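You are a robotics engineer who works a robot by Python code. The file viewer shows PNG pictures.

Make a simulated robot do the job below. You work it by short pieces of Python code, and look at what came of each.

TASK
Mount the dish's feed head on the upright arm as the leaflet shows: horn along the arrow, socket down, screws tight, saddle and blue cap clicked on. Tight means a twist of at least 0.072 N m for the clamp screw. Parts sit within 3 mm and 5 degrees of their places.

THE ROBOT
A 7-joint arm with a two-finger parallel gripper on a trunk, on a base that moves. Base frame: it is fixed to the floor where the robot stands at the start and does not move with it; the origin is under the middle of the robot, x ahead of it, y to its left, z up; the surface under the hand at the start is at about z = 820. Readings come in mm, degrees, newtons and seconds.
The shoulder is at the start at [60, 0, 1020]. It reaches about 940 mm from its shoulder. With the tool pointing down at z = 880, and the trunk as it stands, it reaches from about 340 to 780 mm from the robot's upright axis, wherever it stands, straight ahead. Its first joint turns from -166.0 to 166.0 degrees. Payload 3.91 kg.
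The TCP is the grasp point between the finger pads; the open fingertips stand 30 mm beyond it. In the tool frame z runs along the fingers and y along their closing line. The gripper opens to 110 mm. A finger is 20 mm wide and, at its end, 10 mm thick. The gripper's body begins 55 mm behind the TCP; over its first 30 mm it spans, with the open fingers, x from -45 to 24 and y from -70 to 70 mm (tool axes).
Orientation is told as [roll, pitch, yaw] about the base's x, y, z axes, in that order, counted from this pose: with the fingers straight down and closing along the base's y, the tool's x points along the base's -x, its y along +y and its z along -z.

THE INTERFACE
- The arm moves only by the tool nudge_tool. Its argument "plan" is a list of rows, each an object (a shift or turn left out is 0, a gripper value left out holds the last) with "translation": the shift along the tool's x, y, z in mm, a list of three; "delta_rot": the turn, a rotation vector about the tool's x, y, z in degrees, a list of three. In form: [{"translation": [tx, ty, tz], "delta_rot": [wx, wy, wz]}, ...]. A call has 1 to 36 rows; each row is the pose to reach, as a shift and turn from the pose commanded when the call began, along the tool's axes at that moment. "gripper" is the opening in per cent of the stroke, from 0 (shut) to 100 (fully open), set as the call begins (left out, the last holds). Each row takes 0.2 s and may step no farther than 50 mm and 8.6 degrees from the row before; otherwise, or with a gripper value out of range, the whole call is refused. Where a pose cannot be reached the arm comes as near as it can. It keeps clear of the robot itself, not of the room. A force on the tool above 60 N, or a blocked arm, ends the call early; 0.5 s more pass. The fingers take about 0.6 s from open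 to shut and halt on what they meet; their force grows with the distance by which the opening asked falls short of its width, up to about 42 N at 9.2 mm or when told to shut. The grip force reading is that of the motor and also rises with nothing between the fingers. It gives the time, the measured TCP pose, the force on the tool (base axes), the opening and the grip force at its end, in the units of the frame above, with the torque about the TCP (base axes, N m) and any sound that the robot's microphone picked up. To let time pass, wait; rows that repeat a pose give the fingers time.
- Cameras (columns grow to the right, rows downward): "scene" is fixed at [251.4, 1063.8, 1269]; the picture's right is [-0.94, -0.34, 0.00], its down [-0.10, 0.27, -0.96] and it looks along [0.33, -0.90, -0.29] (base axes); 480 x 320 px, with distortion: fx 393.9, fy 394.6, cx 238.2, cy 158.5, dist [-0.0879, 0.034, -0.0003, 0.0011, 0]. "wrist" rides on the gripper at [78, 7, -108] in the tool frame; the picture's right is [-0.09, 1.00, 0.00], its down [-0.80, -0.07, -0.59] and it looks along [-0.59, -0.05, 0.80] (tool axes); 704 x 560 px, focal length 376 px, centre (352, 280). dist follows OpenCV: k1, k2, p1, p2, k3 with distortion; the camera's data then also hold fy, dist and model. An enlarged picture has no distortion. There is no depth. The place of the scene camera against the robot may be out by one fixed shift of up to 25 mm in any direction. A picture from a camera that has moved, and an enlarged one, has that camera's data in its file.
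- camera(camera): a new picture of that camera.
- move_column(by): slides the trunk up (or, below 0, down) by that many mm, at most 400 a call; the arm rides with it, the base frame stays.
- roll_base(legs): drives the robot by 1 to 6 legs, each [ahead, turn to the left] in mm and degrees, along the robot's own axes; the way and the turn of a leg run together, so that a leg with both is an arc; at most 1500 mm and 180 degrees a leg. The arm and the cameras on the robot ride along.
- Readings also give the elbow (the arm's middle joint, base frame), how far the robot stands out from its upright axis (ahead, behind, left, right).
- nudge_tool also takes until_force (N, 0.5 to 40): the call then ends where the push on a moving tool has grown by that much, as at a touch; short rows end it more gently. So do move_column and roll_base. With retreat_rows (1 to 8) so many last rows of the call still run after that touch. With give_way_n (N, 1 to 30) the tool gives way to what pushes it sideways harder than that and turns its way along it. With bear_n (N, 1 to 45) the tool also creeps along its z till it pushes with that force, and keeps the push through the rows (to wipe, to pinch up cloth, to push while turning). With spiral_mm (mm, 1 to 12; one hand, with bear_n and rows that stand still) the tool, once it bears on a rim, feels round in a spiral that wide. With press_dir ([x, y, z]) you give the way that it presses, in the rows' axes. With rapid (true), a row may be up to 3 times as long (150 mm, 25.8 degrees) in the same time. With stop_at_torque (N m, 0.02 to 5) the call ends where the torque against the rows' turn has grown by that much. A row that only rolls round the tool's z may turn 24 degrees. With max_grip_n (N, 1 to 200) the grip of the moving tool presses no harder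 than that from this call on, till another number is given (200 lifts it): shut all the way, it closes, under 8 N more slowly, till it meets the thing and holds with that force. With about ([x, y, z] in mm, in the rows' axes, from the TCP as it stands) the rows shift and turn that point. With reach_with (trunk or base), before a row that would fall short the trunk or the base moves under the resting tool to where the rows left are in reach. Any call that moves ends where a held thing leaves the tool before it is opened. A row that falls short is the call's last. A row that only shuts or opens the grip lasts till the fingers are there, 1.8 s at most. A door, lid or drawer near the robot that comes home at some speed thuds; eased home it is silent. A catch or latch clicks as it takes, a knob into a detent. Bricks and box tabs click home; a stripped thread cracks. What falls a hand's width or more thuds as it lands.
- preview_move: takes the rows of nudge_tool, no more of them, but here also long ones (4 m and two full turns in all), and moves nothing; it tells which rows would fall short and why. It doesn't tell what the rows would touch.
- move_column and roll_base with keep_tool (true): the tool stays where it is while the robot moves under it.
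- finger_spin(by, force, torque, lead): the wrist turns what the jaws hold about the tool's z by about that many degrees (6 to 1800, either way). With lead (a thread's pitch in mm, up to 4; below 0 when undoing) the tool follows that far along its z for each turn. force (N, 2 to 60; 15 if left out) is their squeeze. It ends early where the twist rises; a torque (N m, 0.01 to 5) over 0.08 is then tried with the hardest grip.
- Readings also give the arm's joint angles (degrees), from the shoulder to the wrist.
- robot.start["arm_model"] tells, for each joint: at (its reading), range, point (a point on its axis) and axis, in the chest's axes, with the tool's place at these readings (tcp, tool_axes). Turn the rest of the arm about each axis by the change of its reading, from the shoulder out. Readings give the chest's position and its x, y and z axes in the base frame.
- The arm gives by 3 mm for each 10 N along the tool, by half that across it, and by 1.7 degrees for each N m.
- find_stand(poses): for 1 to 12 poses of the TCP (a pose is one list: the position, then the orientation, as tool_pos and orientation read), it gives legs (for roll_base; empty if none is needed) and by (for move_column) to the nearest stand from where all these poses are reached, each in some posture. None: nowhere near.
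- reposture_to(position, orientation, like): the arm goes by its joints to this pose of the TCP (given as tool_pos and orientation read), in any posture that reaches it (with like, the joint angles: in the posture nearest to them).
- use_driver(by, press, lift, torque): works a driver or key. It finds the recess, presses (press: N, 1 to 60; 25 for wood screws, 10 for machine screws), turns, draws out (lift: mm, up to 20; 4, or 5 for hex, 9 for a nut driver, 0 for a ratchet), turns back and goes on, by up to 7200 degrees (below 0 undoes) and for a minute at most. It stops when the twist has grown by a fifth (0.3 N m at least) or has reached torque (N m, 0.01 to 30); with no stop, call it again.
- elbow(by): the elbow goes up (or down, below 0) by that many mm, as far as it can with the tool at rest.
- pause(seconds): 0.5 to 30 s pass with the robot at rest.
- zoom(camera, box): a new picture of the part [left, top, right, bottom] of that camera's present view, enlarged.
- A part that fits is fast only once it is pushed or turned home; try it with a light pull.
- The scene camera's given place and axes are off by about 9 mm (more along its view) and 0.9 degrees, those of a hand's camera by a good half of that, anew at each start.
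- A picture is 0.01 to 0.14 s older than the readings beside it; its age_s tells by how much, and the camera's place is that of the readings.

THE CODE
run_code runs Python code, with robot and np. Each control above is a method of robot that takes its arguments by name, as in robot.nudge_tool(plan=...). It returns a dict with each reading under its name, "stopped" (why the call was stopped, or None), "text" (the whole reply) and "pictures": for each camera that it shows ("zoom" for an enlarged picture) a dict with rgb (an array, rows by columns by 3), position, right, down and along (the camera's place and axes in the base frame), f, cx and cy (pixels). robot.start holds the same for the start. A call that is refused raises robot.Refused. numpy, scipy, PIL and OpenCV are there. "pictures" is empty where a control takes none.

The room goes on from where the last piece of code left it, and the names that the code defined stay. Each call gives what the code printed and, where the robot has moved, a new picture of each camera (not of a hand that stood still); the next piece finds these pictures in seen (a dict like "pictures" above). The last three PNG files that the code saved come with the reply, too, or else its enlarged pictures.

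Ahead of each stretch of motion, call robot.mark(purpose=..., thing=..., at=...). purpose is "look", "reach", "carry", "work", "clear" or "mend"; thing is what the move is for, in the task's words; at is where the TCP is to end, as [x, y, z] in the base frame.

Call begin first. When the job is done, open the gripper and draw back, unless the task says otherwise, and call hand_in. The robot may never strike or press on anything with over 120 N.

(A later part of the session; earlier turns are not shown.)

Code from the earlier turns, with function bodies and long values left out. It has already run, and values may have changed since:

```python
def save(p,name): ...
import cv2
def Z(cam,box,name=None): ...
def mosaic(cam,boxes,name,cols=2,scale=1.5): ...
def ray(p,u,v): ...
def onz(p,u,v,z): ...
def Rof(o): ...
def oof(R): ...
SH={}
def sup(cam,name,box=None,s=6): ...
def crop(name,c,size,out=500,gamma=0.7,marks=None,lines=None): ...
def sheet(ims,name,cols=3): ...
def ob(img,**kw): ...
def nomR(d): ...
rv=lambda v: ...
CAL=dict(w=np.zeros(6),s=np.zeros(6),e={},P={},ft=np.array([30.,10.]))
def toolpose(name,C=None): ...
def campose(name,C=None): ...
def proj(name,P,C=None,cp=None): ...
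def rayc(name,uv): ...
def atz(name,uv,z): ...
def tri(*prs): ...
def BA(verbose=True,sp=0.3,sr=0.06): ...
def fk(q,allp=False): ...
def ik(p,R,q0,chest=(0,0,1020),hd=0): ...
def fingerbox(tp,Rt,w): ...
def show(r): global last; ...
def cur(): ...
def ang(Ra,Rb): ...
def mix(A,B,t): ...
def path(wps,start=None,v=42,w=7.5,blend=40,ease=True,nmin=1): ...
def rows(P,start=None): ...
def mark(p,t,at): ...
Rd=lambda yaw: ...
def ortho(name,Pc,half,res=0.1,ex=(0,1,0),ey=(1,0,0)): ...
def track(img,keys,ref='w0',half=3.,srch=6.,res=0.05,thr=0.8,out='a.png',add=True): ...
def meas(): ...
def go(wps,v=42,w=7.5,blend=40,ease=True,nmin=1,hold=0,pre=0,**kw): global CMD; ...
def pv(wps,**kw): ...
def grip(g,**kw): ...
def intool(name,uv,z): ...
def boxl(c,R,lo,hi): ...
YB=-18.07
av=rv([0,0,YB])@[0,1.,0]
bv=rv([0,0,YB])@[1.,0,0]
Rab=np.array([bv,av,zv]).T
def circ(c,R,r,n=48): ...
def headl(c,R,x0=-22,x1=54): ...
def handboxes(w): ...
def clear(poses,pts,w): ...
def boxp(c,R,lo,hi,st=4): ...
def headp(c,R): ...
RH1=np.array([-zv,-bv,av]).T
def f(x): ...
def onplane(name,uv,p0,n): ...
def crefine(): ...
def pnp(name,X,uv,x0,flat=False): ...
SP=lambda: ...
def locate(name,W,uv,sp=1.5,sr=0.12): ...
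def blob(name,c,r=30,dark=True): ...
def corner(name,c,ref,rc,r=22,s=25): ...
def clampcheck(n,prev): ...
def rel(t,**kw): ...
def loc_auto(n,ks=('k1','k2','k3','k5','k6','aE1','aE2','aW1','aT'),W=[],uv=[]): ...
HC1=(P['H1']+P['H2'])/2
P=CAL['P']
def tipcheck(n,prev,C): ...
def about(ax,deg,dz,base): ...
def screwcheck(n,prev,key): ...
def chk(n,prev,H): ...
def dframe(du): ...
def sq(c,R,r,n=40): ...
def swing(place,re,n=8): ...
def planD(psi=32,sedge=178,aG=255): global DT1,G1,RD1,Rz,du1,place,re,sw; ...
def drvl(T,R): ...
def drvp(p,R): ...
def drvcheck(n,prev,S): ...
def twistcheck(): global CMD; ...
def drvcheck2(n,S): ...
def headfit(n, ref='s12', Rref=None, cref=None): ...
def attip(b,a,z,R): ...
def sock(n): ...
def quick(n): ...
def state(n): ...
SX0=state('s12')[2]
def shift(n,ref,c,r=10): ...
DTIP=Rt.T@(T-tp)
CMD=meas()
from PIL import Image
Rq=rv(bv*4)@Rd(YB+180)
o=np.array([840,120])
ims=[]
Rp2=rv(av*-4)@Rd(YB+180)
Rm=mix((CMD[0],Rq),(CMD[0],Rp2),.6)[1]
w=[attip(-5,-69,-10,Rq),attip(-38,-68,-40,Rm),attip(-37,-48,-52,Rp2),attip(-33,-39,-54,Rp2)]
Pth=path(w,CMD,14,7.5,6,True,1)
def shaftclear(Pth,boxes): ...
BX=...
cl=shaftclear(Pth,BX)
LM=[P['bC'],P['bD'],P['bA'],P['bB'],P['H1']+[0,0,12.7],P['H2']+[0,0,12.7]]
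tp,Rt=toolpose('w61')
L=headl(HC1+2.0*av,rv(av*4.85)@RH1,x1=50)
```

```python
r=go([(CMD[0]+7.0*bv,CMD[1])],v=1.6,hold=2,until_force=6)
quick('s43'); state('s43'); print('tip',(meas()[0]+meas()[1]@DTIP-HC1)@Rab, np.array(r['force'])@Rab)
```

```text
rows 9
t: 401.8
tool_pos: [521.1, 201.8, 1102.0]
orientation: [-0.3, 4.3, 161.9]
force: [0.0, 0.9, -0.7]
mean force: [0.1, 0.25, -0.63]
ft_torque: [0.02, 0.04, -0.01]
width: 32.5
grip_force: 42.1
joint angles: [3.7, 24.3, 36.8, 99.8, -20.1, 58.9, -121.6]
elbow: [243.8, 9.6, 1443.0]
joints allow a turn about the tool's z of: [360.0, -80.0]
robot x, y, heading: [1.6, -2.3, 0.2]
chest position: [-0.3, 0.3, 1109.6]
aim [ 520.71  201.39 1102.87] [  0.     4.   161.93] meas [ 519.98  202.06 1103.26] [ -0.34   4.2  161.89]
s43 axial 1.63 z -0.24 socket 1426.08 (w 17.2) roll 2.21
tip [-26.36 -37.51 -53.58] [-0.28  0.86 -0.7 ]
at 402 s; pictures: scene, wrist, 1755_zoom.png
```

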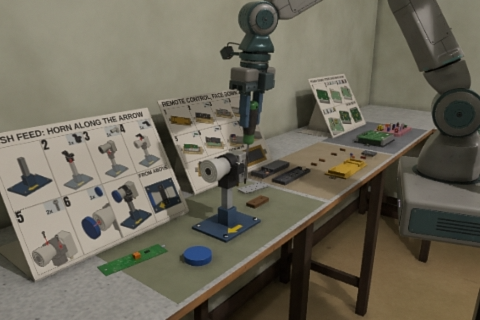

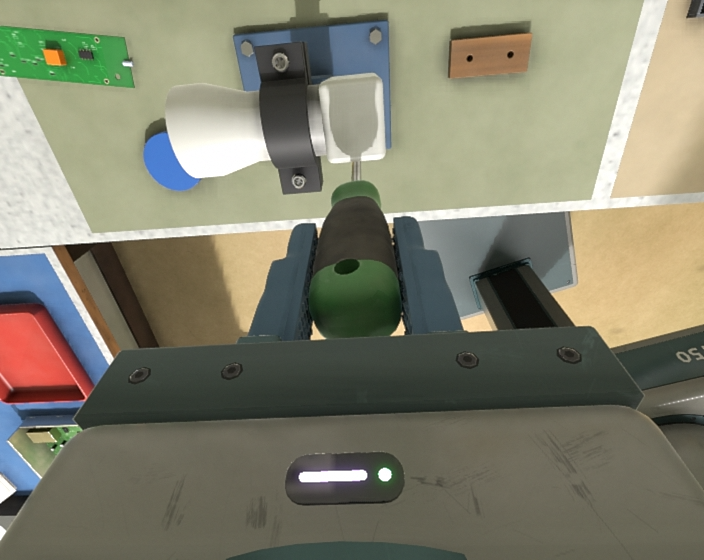

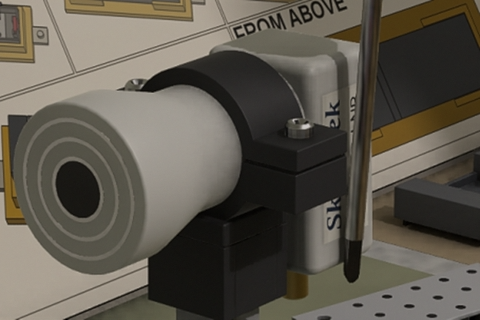

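```python
def patchtrack(n,ref,W,half=4.5,srch=4,res=0.1):
    # orthographic patch round W in ref, matched in n; returns uv in n, score
    def orth(name,h):
        g=np.arange(-h,h+res/2,res); X,Y=np.meshgrid(g,g); Q=W+X[...,None]*bv+Y[...,None]*av
        uv=proj(name,Q).astype(np.float32)-.5
        return cv2.remap(cv2.cvtColor(SH[name]['rgb'],cv2.COLOR_RGB2GRAY),uv[...,0],uv[...,1],cv2.INTER_LINEAR).astype(np.float32)
    def gm(a):
        a=cv2.GaussianBlur(a,(0,0),1.5); return np.sqrt(np.hypot(cv2.Sobel(a,-1,1,0),cv2.Sobel(a,-1,0,1)))
    A=gm(orth(ref,half)); B=gm(orth(n,half+srch)); m=cv2.matchTemplate(B,A,cv2.TM_CCOEFF_NORMED)
    _,s,_,l=cv2.minMaxLoc(m); d=(np.array(l)-(np.array(m.shape[::-1])-1)/2)*res
    return proj(n,W+d[0]*bv+d[1]*av),s
def loc2(n,idx=(0,1,4,5),ref='w61',thr=.45):
    W=[];U=[];sc=[]
    for i in idx:
        uv,s=patchtrack(n,'w60' if i==2 else ref,LM[i],half=7 if i<4 else 4.5); sc.append(round(s,2))
        if s>thr: W.append(LM[i]);U.append(uv)
    print(sc); locate(n,W,U,sp=2,sr=.2); tp,Rt=toolpose(n); q=(tp+Rt@DTIP-HC1)@Rab; print('tip',q); return q
sup('wrist','w62',[140,0,440,230]); CAL['e']['w62']=np.zeros(6); loc2('w62')
tp,Rt=toolpose('w62')
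L=headl(HC1+1.5*av,rv(av*1)@RH1,x1=50)
sheet([crop('w62',(1650,750),1450,1450,.8,lines=[proj('w62',np.array(l)) for l in L],marks=[proj('w62',tp+Rt@DTIP)])],'a.png',1)
sheet([crop(k,(1440,1070),140,600,.6) for k in ('s42','s43')],'b.png',2)
```

```text
[0.96, 0.96, 0.95, 0.89]
locate [ 1.26 -0.67  0.06  0.02 -0.01 -0.  ] res [-0.2  0.1  0.2  0.  -0.  -0.2  0.   0.1]
tip [-25.59 -37.66 -52.89]
at 406 s; pictures: a.png, b.png
```

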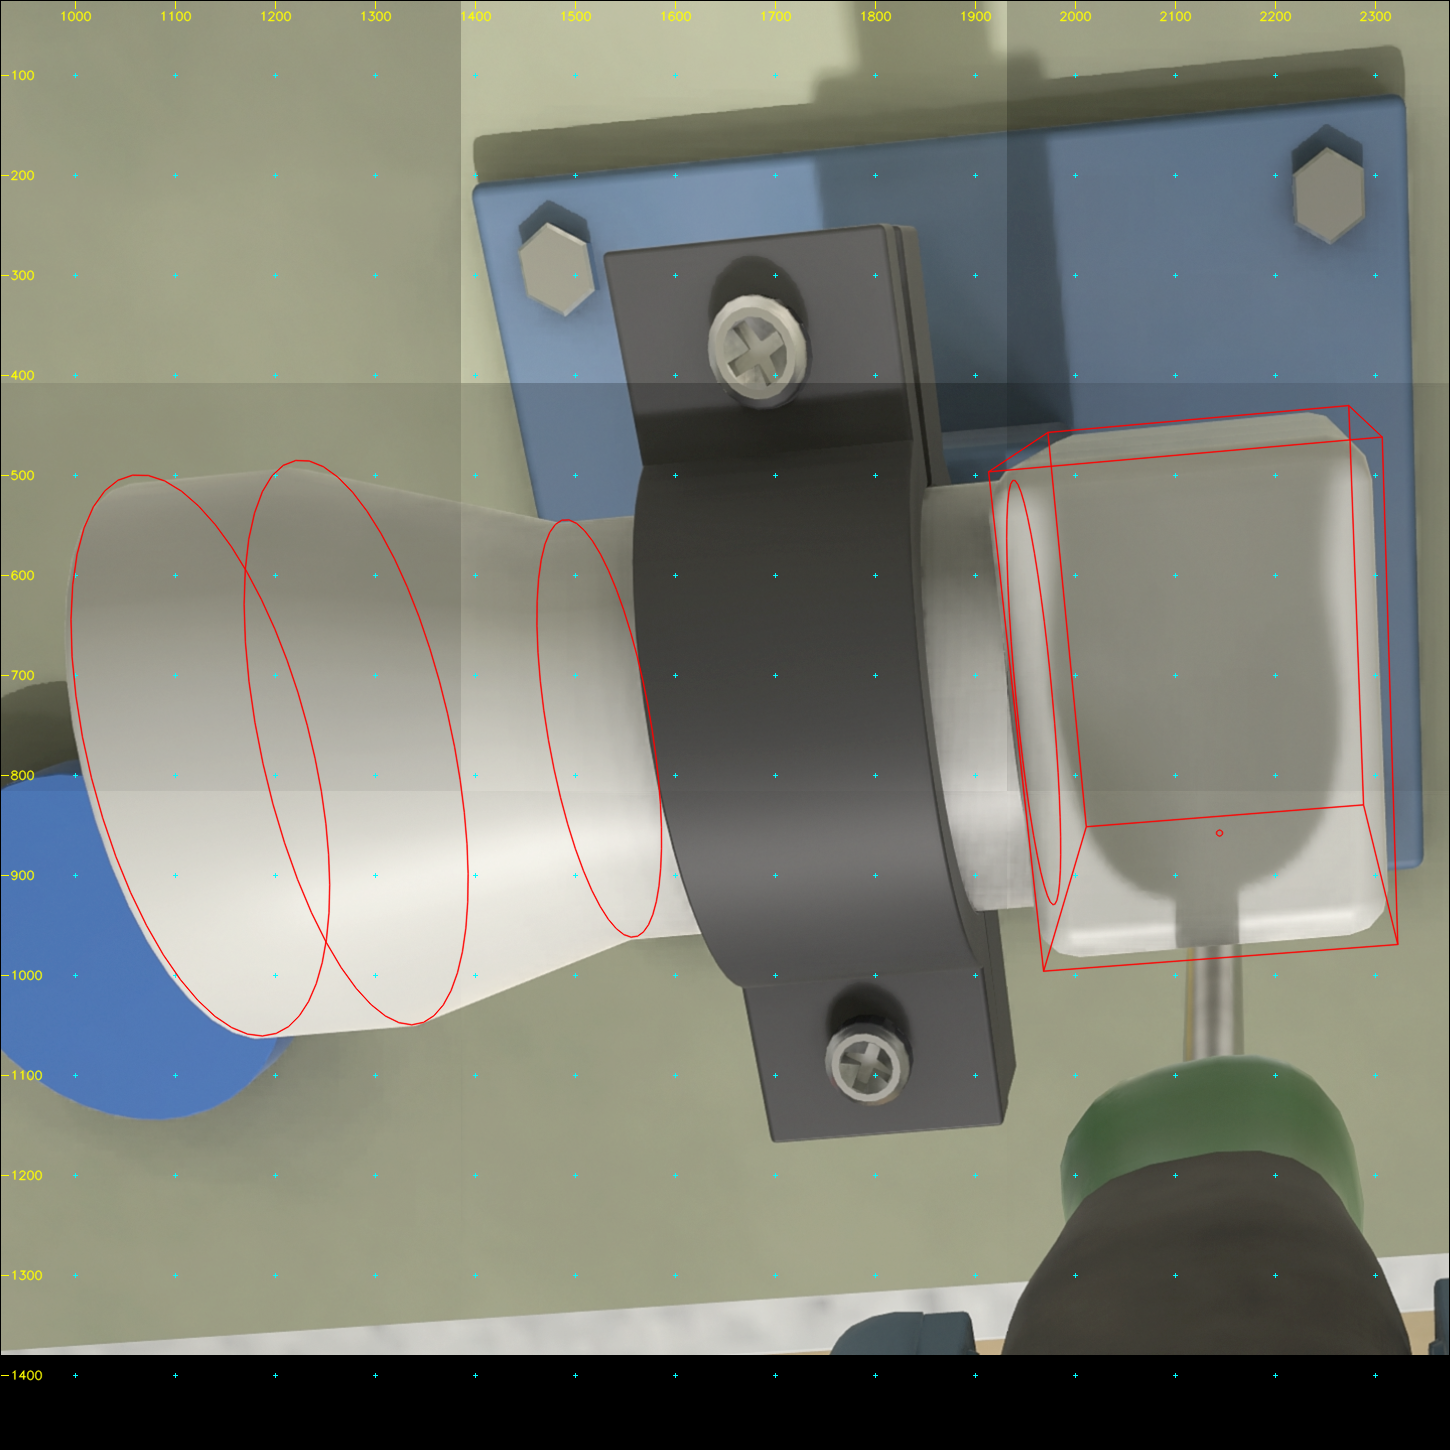

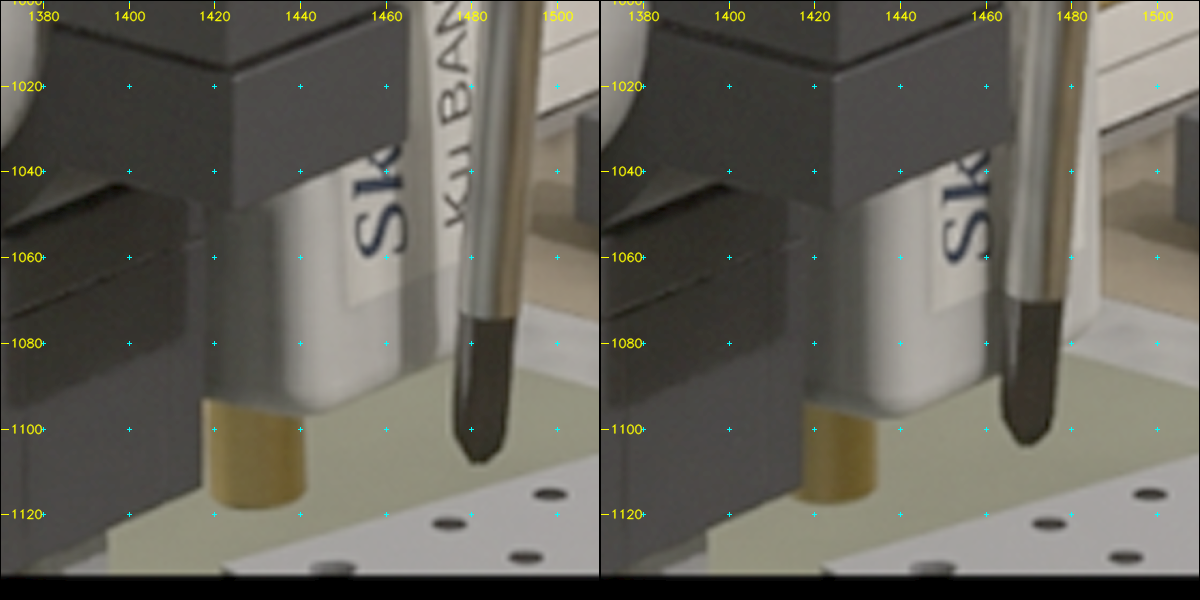

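```python
r=go([(CMD[0]+1.8*bv,CMD[1])],v=0.9,hold=2,ease=False)
quick('s44'); state('s44')
sheet([crop(k,(1440,1070),140,500,.6) for k in ('s42','s43','s44')],'b.png',3)
Rh=rv(bv*-3)@Rd(YB+180)
wH=[attip(-36,-39,-50,Rp2),attip(-54,-30,0,Rp2),attip(-54,20,22,mix((CMD[0],Rp2),(CMD[0],Rh),.4)[1]),attip(-38,76,8,Rh),attip(-4,74,-4,Rh)]
Pth=path(wH,CMD,24,7.5,12,True,1); print(np.array([(p+R@DTIP-HC1)@Rab for p,R in Pth])); print(shaftclear(Pth,BX))
```

```text
rows 4
t: 406.5
tool_pos: [522.4, 202.2, 1104.1]
orientation: [-0.2, 4.1, 162.0]
force: [0.7, -0.2, -1.0]
mean force: [-0.62, 0.65, -1.32]
ft_torque: [0.02, 0.05, 0.0]
width: 32.5
grip_force: 42.2
joint angles: [3.7, 24.4, 36.7, 99.3, -20.1, 59.2, -121.7]
elbow: [247.9, 13.3, 1444.6]
joints allow a turn about the tool's z of: [360.0, -80.0]
robot x, y, heading: [1.6, -2.3, 0.2]
chest position: [-0.3, 0.3, 1109.6]
aim [ 522.42  200.84 1102.87] [  0.     4.   161.93] meas [ 521.44  201.28 1103.68] [ -0.32   4.08 161.96]
s44 axial 1.87 z -0.32 socket 1423.64 (w 12.9) roll 1.24
[[-32.27 -38.93 -50.9 ]
 [-40.9  -36.55 -36.38]
 [-48.15 -32.93 -16.26]
 [-53.75 -24.31   1.85]
 [-54.    -5.95  10.55]
 [-53.94  12.67  18.61]
 [-50.69  31.59  19.06]
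 [-45.54  49.6   14.54]
 [-40.32  67.59  10.04]
 [-24.42  75.2    3.21]
 [-10.81  74.4   -1.6 ]
 [ -4.    74.    -4.  ]]
[np.float64(6.3), np.float64(9.9), np.float64(27.1), np.float64(7.0)]
at 407 s; pictures: scene, wrist, b.png
```

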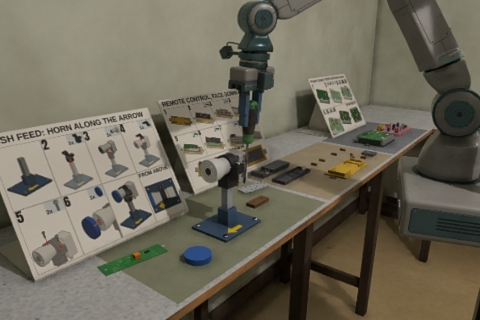

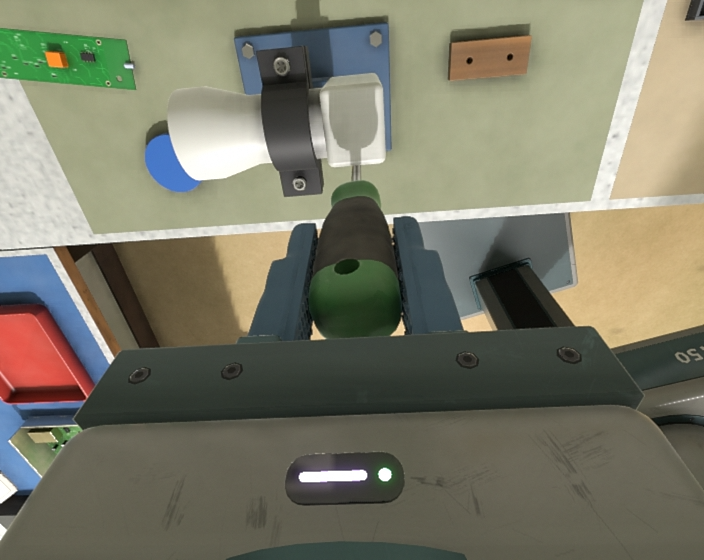

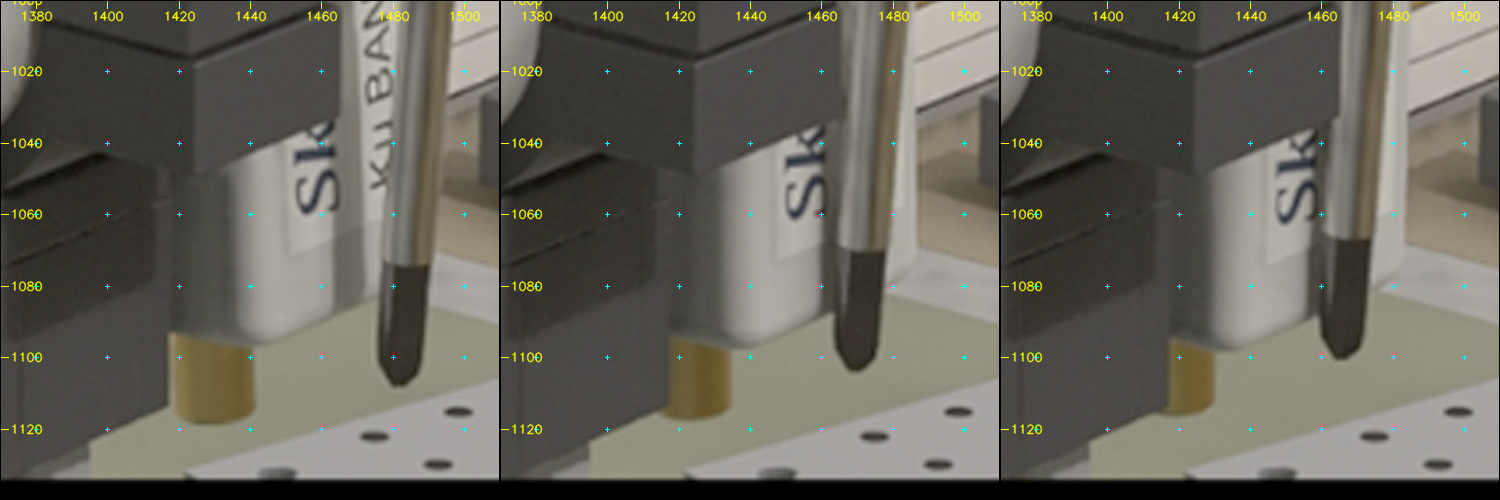

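```python
def state(n):
    c=blob(n,(1252,1027)); h=(onplane(n,c,HC1,bv)-HC1)@Rab
    im=SH[n]['rgb'][1100:1110,1422:1470].astype(float); w=((im[...,0]-im[...,2])/(im[...,0]+im[...,2])).mean(0); w=np.clip((w-0.2)/0.12,0,1)
    i0=int(np.argmax(w>=.99)); e=1422+i0+w[i0:i0+27].sum(); sx=e-11.15
    ax=h[1]-64-0.83; roll=1.8+((sx-SX0)-(c[0]-1252.8)*0.85)/2.15
    print(n,'axial(corr) %.2f z %.2f edge %.2f roll %.2f'%(ax,h[2],e,roll)); return ax,roll,sx
for k in ('s40','s42','s43','s44'): state(k)
wH=[attip(-36,-39,-50,Rp2),attip(-55,-30,0,Rp2),attip(-55,20,22,mix((CMD[0],Rp2),(CMD[0],Rh),.4)[1]),attip(-40,78,8,Rh),attip(-1,73,-6,Rh)]
mark('mend','feed head',attip(0,67,-6,Rh)[0])
r=go(wH,v=24,blend=12)
quick('s45'); state('s45')
sup('wrist','w63',[230,0,560,230]); CAL['e']['w63']=np.zeros(6); loc2('w63',idx=(0,1,4,5))
tp,Rt=toolpose('w63')
L=headl(HC1+2*av,rv(av*0)@RH1,x1=50)
sheet([crop('w63',(2550,750),1300,1300,.8,lines=[proj('w63',np.array(l)) for l in L],marks=[proj('w63',tp+Rt@DTIP)])],'a.png',1)
```

```text
s40 axial(corr) -3.90 z 0.14 edge 1450.82 roll 5.18
s42 axial(corr) 2.01 z 0.12 edge 1441.00 roll 4.83
s43 axial(corr) 0.80 z -0.24 edge 1434.68 roll 1.02
s44 axial(corr) 1.04 z -0.32 edge 1430.12 roll -0.93
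rows 12
t: 409.7
tool_pos: [594.6, 302.8, 1150.5]
orientation: [2.6, -0.2, 162.0]
force: [-0.7, 0.3, -0.6]
ft_torque: [0.04, 0.0, -0.06]
width: 32.5
grip_force: 41.9
joint angles: [-12.4, 42.9, 35.5, 60.8, -24.8, 85.2, -118.8]
elbow: [330.3, 81.2, 1364.9]
joints allow a turn about the tool's z of: [320.0, -60.0]
robot x, y, heading: [1.6, -2.3, 0.2]
chest position: [-0.3, 0.4, 1109.6]
aim [ 593.91  305.12 1150.94] [  3.     0.   161.93] meas [ 594.54  302.84 1151.67] [  2.68  -0.09 161.94]
s45 axial(corr) 1.98 z 0.42 edge 1430.01 roll -0.30
[0.75, 0.8, 0.64, 0.48]
locate [-0.28 -0.59 -0.05  0.09 -0.02 -0.01] res [-0.   1.2 -0.1 -0.9 -1.7 -0.2  1.5 -0. ]
tip [ 0.03 71.6  -4.89]
at 410 s; pictures: scene, wrist, a.png
```

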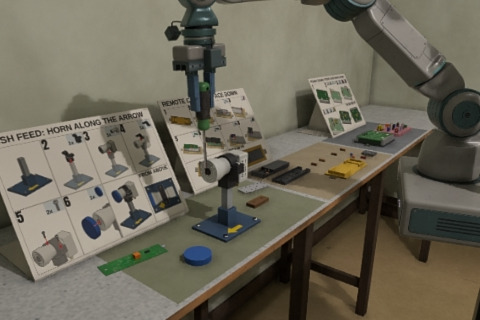

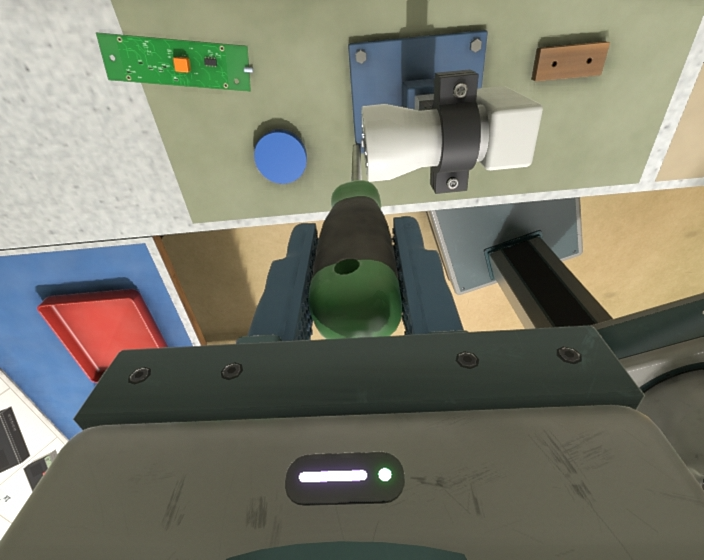

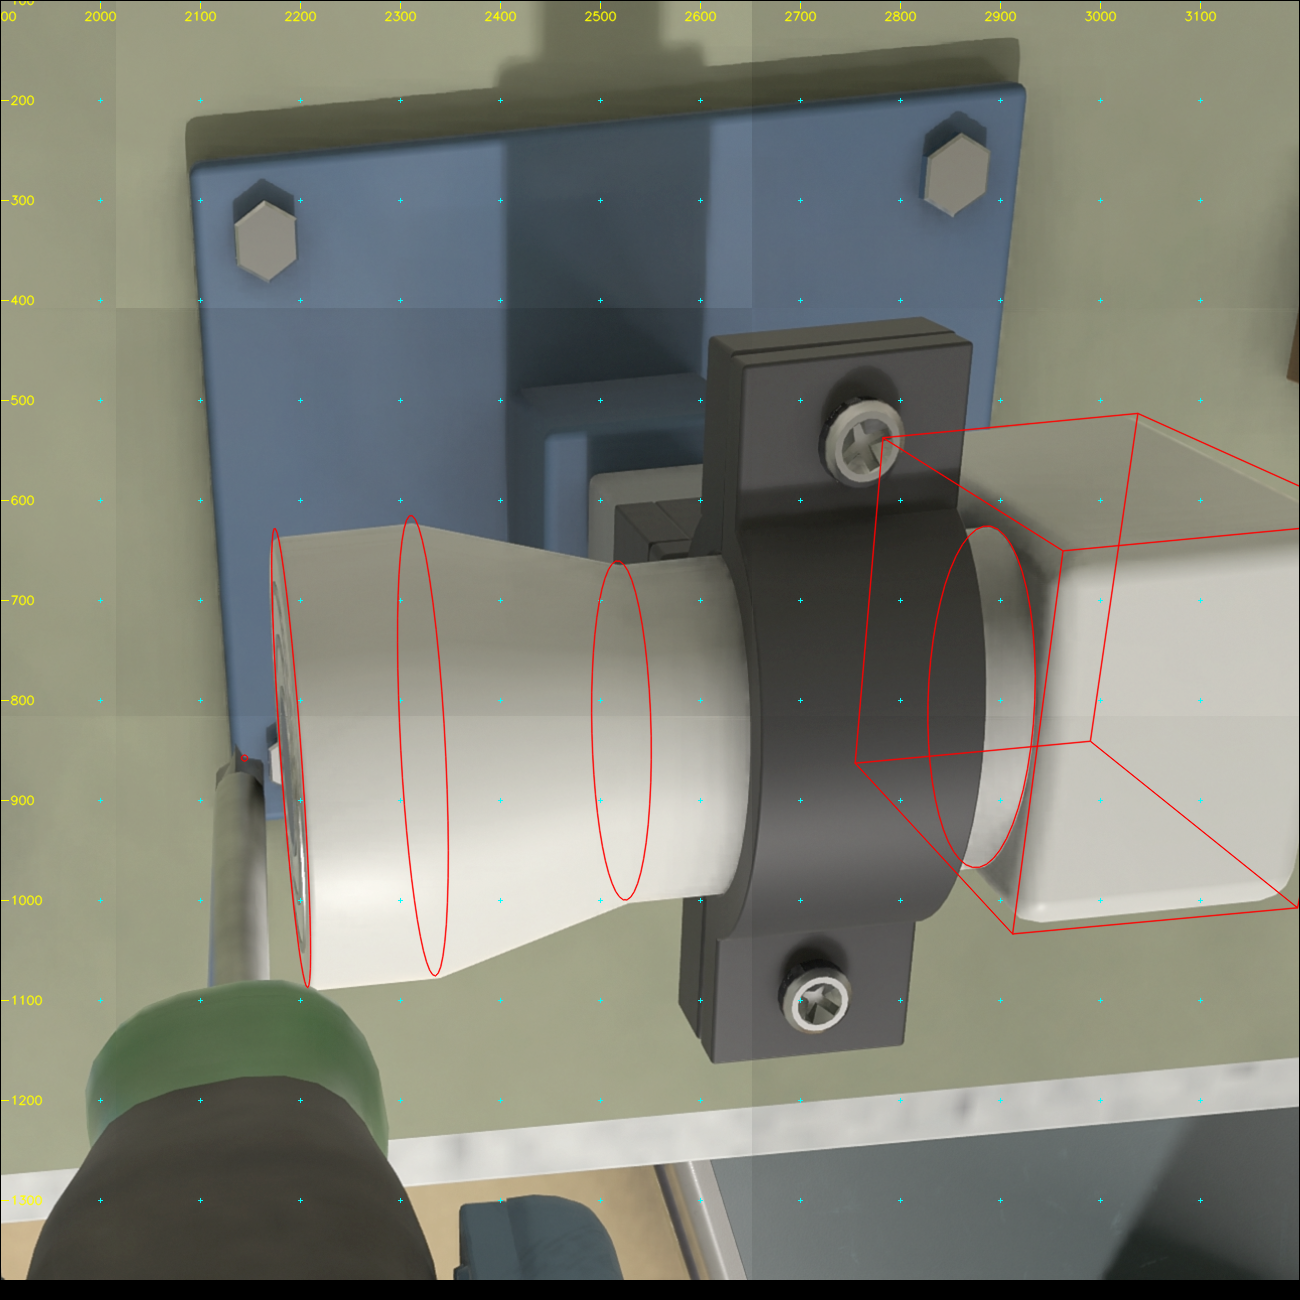

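```python
r=go([(CMD[0]-4.8*av,CMD[1])],v=1.2,hold=2,ease=False)
def wq(n,box):
    p=Z('wrist',box); b=robot.camera(camera='wrist')['pictures']['wrist']; return p
sup('wrist','w64',[330,20,560,210]); CAL['e']['w64']=np.zeros(6); loc2('w64',ref='w63')
tp,Rt=toolpose('w64')
L=headl(HC1+0*av,rv(av*0)@RH1,x1=50)
sheet([crop('w64',(2650,750),1300,1300,.8,lines=[proj('w64',np.array(l)) for l in L],marks=[proj('w64',tp+Rt@DTIP)])],'a.png',1)
```

```text
rows 7
t: 411.1
tool_pos: [592.3, 300.7, 1151.2]
orientation: [2.6, -0.2, 162.0]
force: [-0.5, 0.8, -0.2]
mean force: [0.24, 0.62, -1.02]
ft_torque: [0.01, -0.01, 0.0]
width: 32.5
grip_force: 41.4
joint angles: [-12.0, 42.6, 35.6, 61.5, -24.6, 84.7, -118.8]
elbow: [326.9, 79.1, 1368.2]
joints allow a turn about the tool's z of: [320.0, -60.0]
robot x, y, heading: [1.6, -2.3, 0.2]
chest position: [-0.2, 0.4, 1109.6]
aim [ 592.42  300.55 1150.94] [  3.     0.   161.93] meas [ 592.34  300.83 1150.78] [  2.57  -0.16 162.06]
[0.97, 0.96, 0.96, 0.93]
locate [ 1.04 -0.78  0.93 -0.05 -0.08 -0.15] res [-0.1 -0.   0.  -0.  -0.5  0.1  0.4 -0.1]
tip [-0.08 69.37 -5.48]
at 411 s; pictures: scene, wrist, a.png
```

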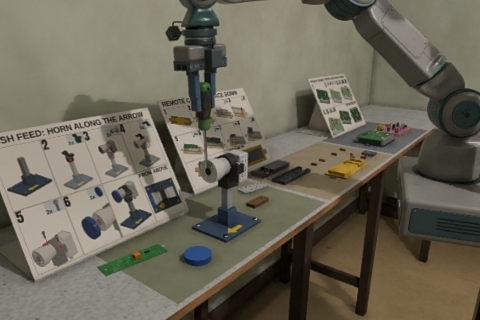

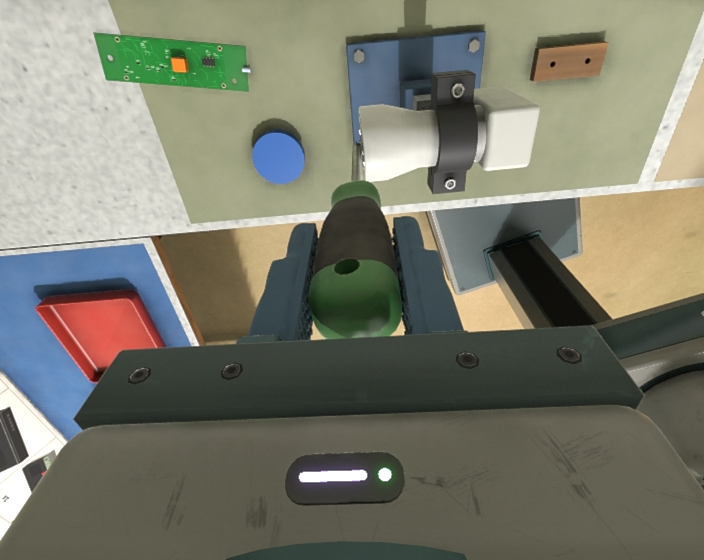

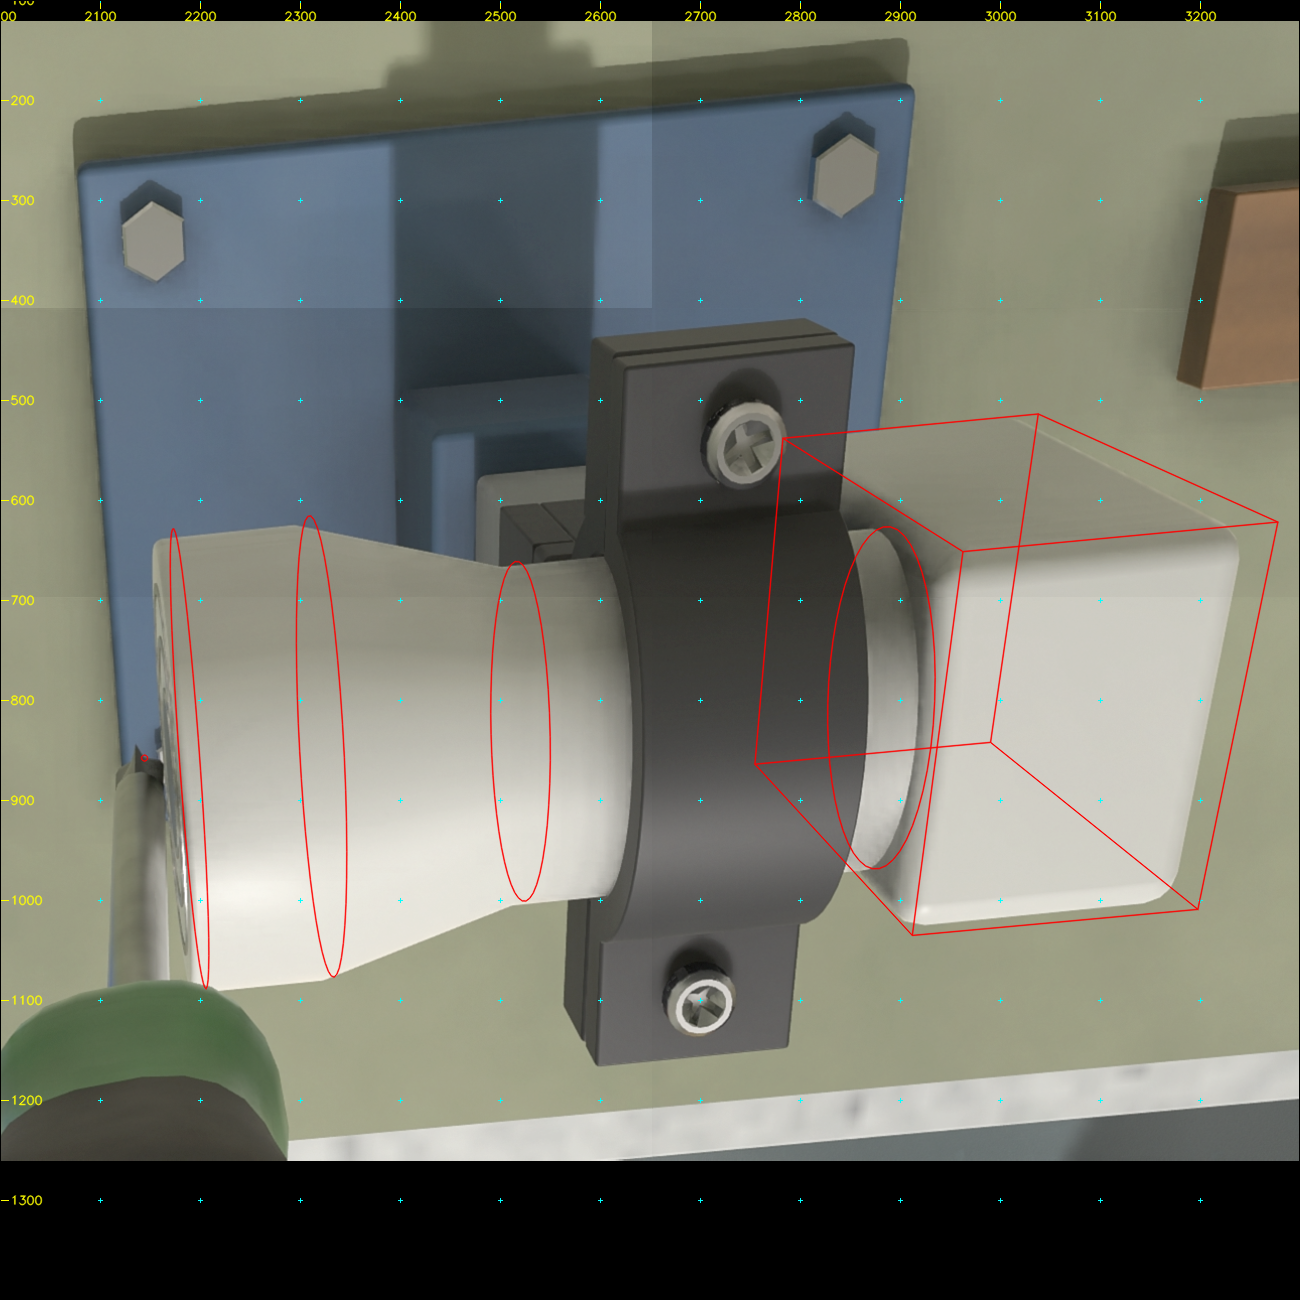

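```python
r=go([(CMD[0]-2.5*av,CMD[1])],v=0.85,hold=2,ease=False)
sup('wrist','w65',[330,20,560,210]); CAL['e']['w65']=np.zeros(6); loc2('w65',ref='w63')
tp,Rt=toolpose('w65')
sheet([crop('w65',(2650,750),1300,900,.8,lines=[proj('w65',np.array(l)) for l in L],marks=[proj('w65',tp+Rt@DTIP)])],'a.png',1)
def scr(name,W,h=5.5,out=200):
    g=np.linspace(-h,h,out); X,Y=np.meshgrid(g,g); Q=W-X[...,None]*av-Y[...,None]*bv
    uv=proj(name,Q).astype(np.float32)-.5; o=cv2.remap(SH[name]['rgb'],uv[...,0],uv[...,1],cv2.INTER_CUBIC); cv2.putText(o,name,(3,14),0,.5,(255,255,0),1); return o
sheet([scr(n,LM[i]) for i in (5,4) for n in ('w60','w61','w62','w63','w64','w65')],'b.png',6)
```

```text
rows 5
t: 412.6
tool_pos: [591.5, 298.3, 1151.5]
orientation: [2.8, 0.2, 162.1]
force: [-0.3, 1.3, -0.8]
mean force: [0.08, 0.51, -1.02]
ft_torque: [0.14, -0.07, 0.01]
width: 32.1
grip_force: 41.8
joint angles: [-11.8, 42.0, 35.6, 62.5, -24.7, 84.3, -118.7]
elbow: [322.6, 77.4, 1370.9]
joints allow a turn about the tool's z of: [320.0, -60.0]
robot x, y, heading: [1.6, -2.3, 0.2]
chest position: [-0.4, 0.5, 1109.6]
aim [ 591.64  298.18 1150.94] [  3.     0.   161.93] meas [ 590.87  298.63 1152.59] [  2.76   0.24 162.05]
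[0.95, 0.97, 0.96, 0.93]
locate [ 0.55 -0.5  -0.86  0.06 -0.06 -0.1 ] res [-0.3 -0.3  0.1  0.4  0.2 -0.3 -0.1  0.2]
tip [-0.49 66.52 -4.76]
at 413 s; pictures: scene, wrist, a.png, b.png
```

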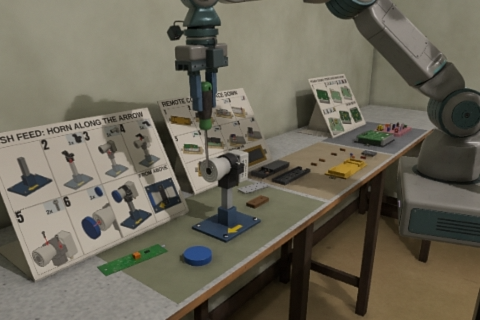

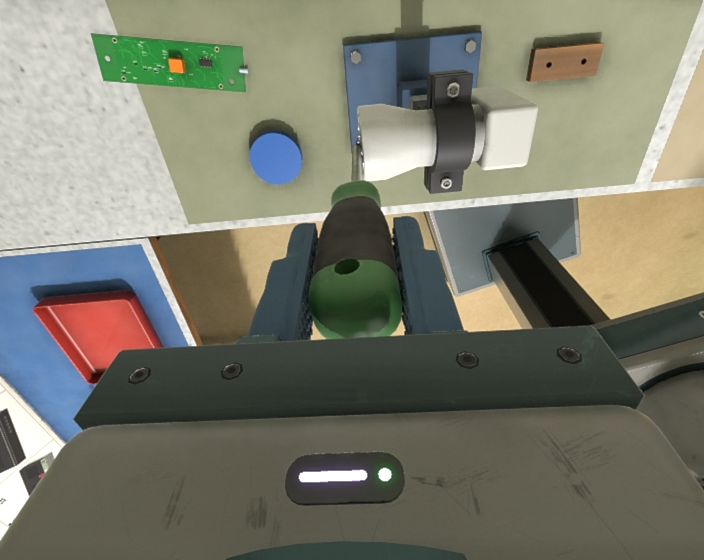

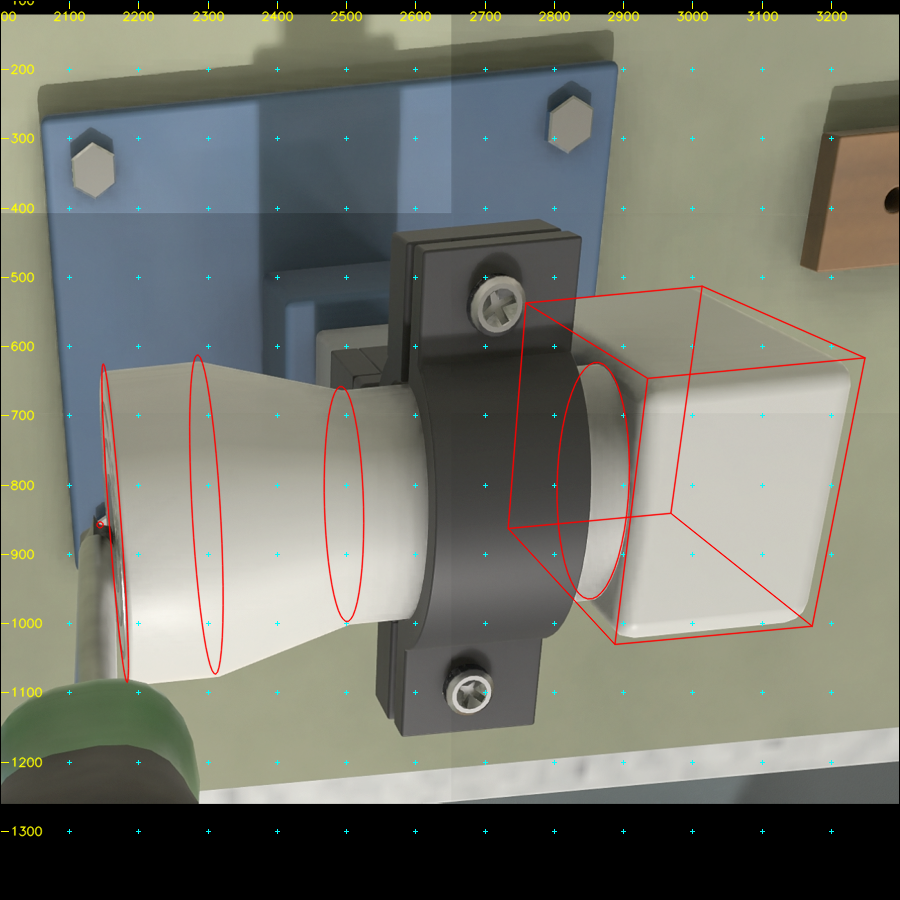

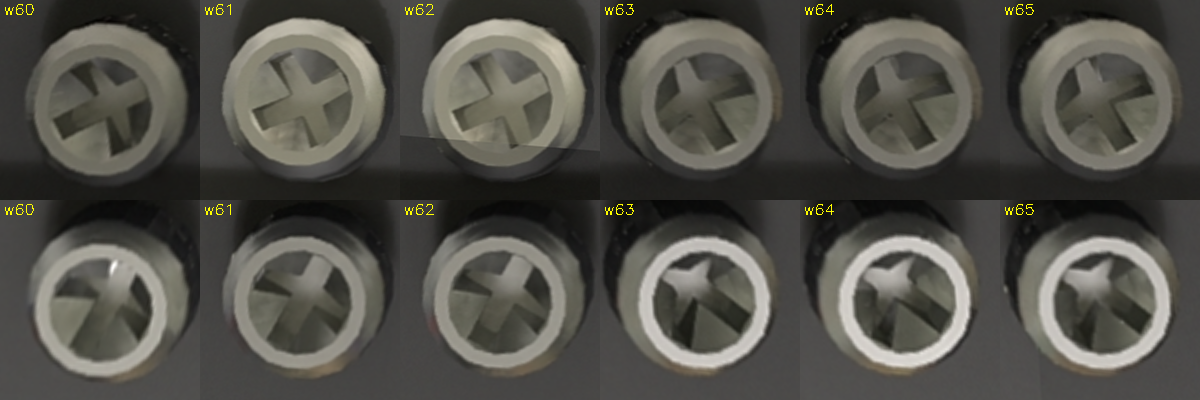

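```python
RV=Rd(YB+180)
wS=[attip(-8,75,4,Rh),attip(-36,70,32,Rh),attip(-35,14,28,RV),attip(-33.4,0.0,17.5,RV)]
Pth=path(wS,CMD,22,7.5,10,True,1); print(np.array([(p+R@DTIP-HC1)@Rab for p,R in Pth])); print(shaftclear(Pth,BX))
mark('reach','clamp screw',wS[-1][0])
r=go(wS,v=22,blend=10)
quick('s46'); state('s46')
sup('wrist','w66',[260,0,460,200]); CAL['e']['w66']=np.zeros(6); loc2('w66',ref='w61',idx=(0,1,5))
tp,Rt=toolpose('w66'); L=headl(HC1,RH1,x1=50)
sheet([crop('w66',(2100,600),1100,900,.8,lines=[proj('w66',np.array(l)) for l in L],marks=[proj('w66',tp+Rt@DTIP),proj('w66',LM[4])])],'a.png',1)
```

```text
[[ -4.94  70.89  -0.38]
 [-15.97  73.58  11.97]
 [-31.03  70.67  27.02]
 [-35.73  54.66  30.86]
 [-35.4   36.24  29.53]
 [-35.01  17.79  27.86]
 [-34.05   5.71  21.78]
 [-33.4    0.    17.5 ]]
[np.float64(21.8), np.float64(4.5), np.float64(7.4), np.float64(4.8)]
rows 8
t: 414.9
tool_pos: [537.4, 236.0, 1173.7]
orientation: [0.1, 0.1, 162.1]
force: [0.1, 0.0, -1.0]
ft_torque: [0.02, 0.0, -0.02]
width: 32.1
grip_force: 42.1
joint angles: [0.2, 27.5, 38.8, 83.0, -17.5, 75.5, -122.3]
elbow: [264.7, 23.2, 1433.1]
joints allow a turn about the tool's z of: [320.0, -80.0]
robot x, y, heading: [1.6, -2.3, 0.2]
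chest position: [-0.3, 0.3, 1109.6]
aim [ 537.57  236.92 1174.76] [  0.     0.   161.93] meas [ 537.59  237.04 1174.64] [ -0.04   0.12 162.09]
s46 axial(corr) -0.32 z -0.13 edge 1433.00 roll -0.56
[0.88, 0.92, 0.71]
locate [ 0.17 -0.77  1.01  0.04  0.07 -0.08] res [-0.2 -0.   0.2  0.2  0.1 -0.1]
tip [-32.94   0.28  18.79]
at 415 s; pictures: scene, wrist, a.png
```

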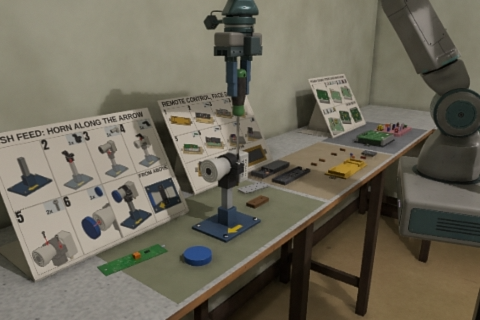

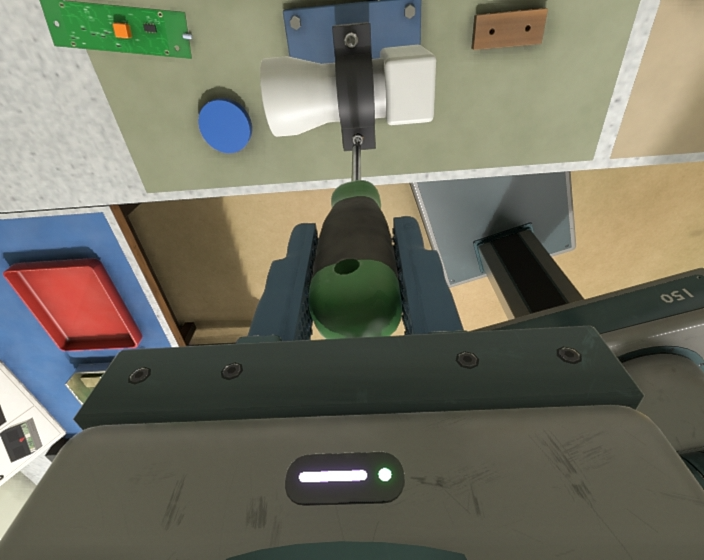

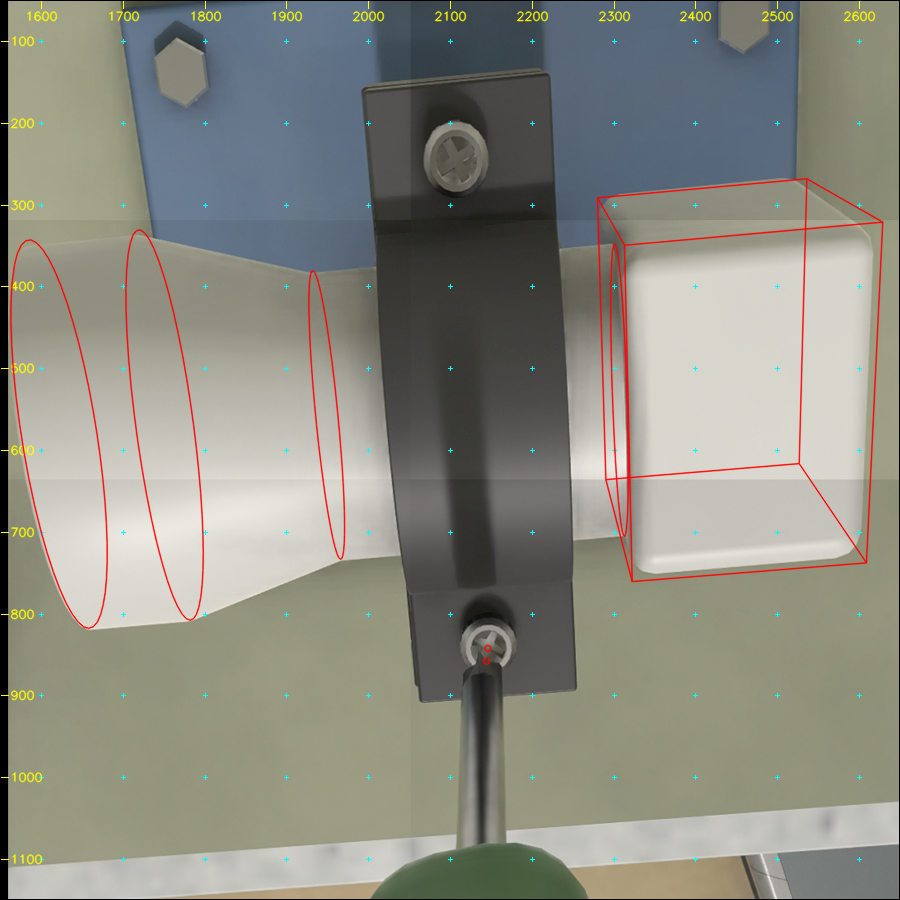

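```python
mark('work','clamp screw',CMD[0]-[0,0,9])
r=show(robot.use_driver(by=330,press=10,lift=4,torque=0.14)); CMD=meas()
quick('s47'); state('s47'); print(shift('s47','s21',(1423,997),8), shift('s46','s21',(1423,997),8)); print('tip',(CMD[0]+CMD[1]@DTIP-HC1)@Rab)
```

```text
t: 441.1
tool_pos: [533.9, 235.3, 1165.6]
orientation: [0.7, 0.6, -119.9]
force: [0.7, 0.0, 0.9]
ft_torque: [0.01, -0.05, -0.01]
width: 32.4
grip_force: 42.4
joint angles: [-37.4, 23.4, -15.0, 85.6, 6.0, 71.0, 141.6]
elbow: [211.6, 106.6, 1444.7]
robot x, y, heading: [1.6, -2.3, 0.2]
chest position: [-0.5, 0.2, 1109.5]
turned: 210.0
stopped: the twist has grown
s47 axial(corr) -0.28 z -0.13 edge 1434.39 roll 0.11
[1.62 1.65] [ 1.69 -0.26]
tip [-31.86  -0.67   7.66]
at 441 s; pictures: scene, wrist, 1820_zoom.png
```

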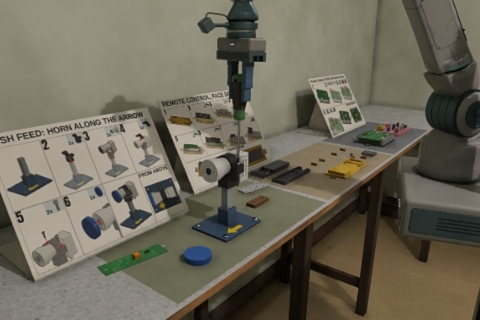

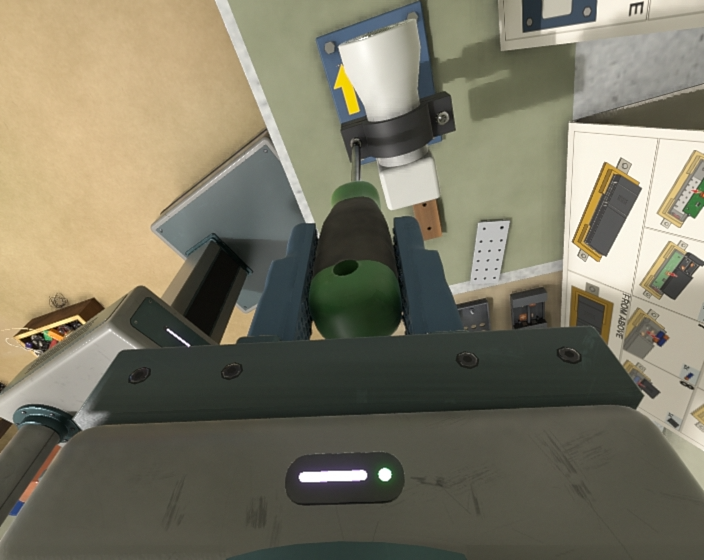

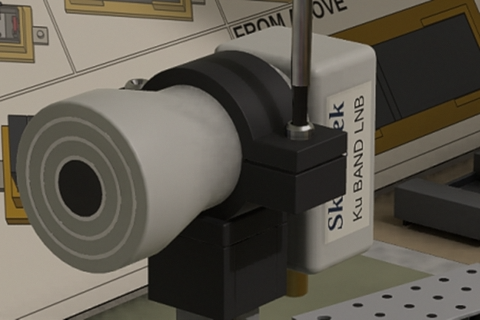

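```python
pz=Z('wrist',[330,80,470,180]); Image.fromarray((255*(np.asarray(pz['rgb'])/255.)**.6).astype(np.uint8)).resize((1408,1120),Image.LANCZOS).save('b.png')
quick('s48'); state('s48'); print(shift('s48','s21',(1423,997),8))
sheet([crop(k,(1420,1005),110,400,.5) for k in ('s21','s40','s46','s47','s48')],'a.png',3)
```

```text
s48 axial(corr) -0.28 z -0.14 edge 1434.32 roll 0.08
[1.08 1.16]
at 441 s; pictures: b.png, a.png
```

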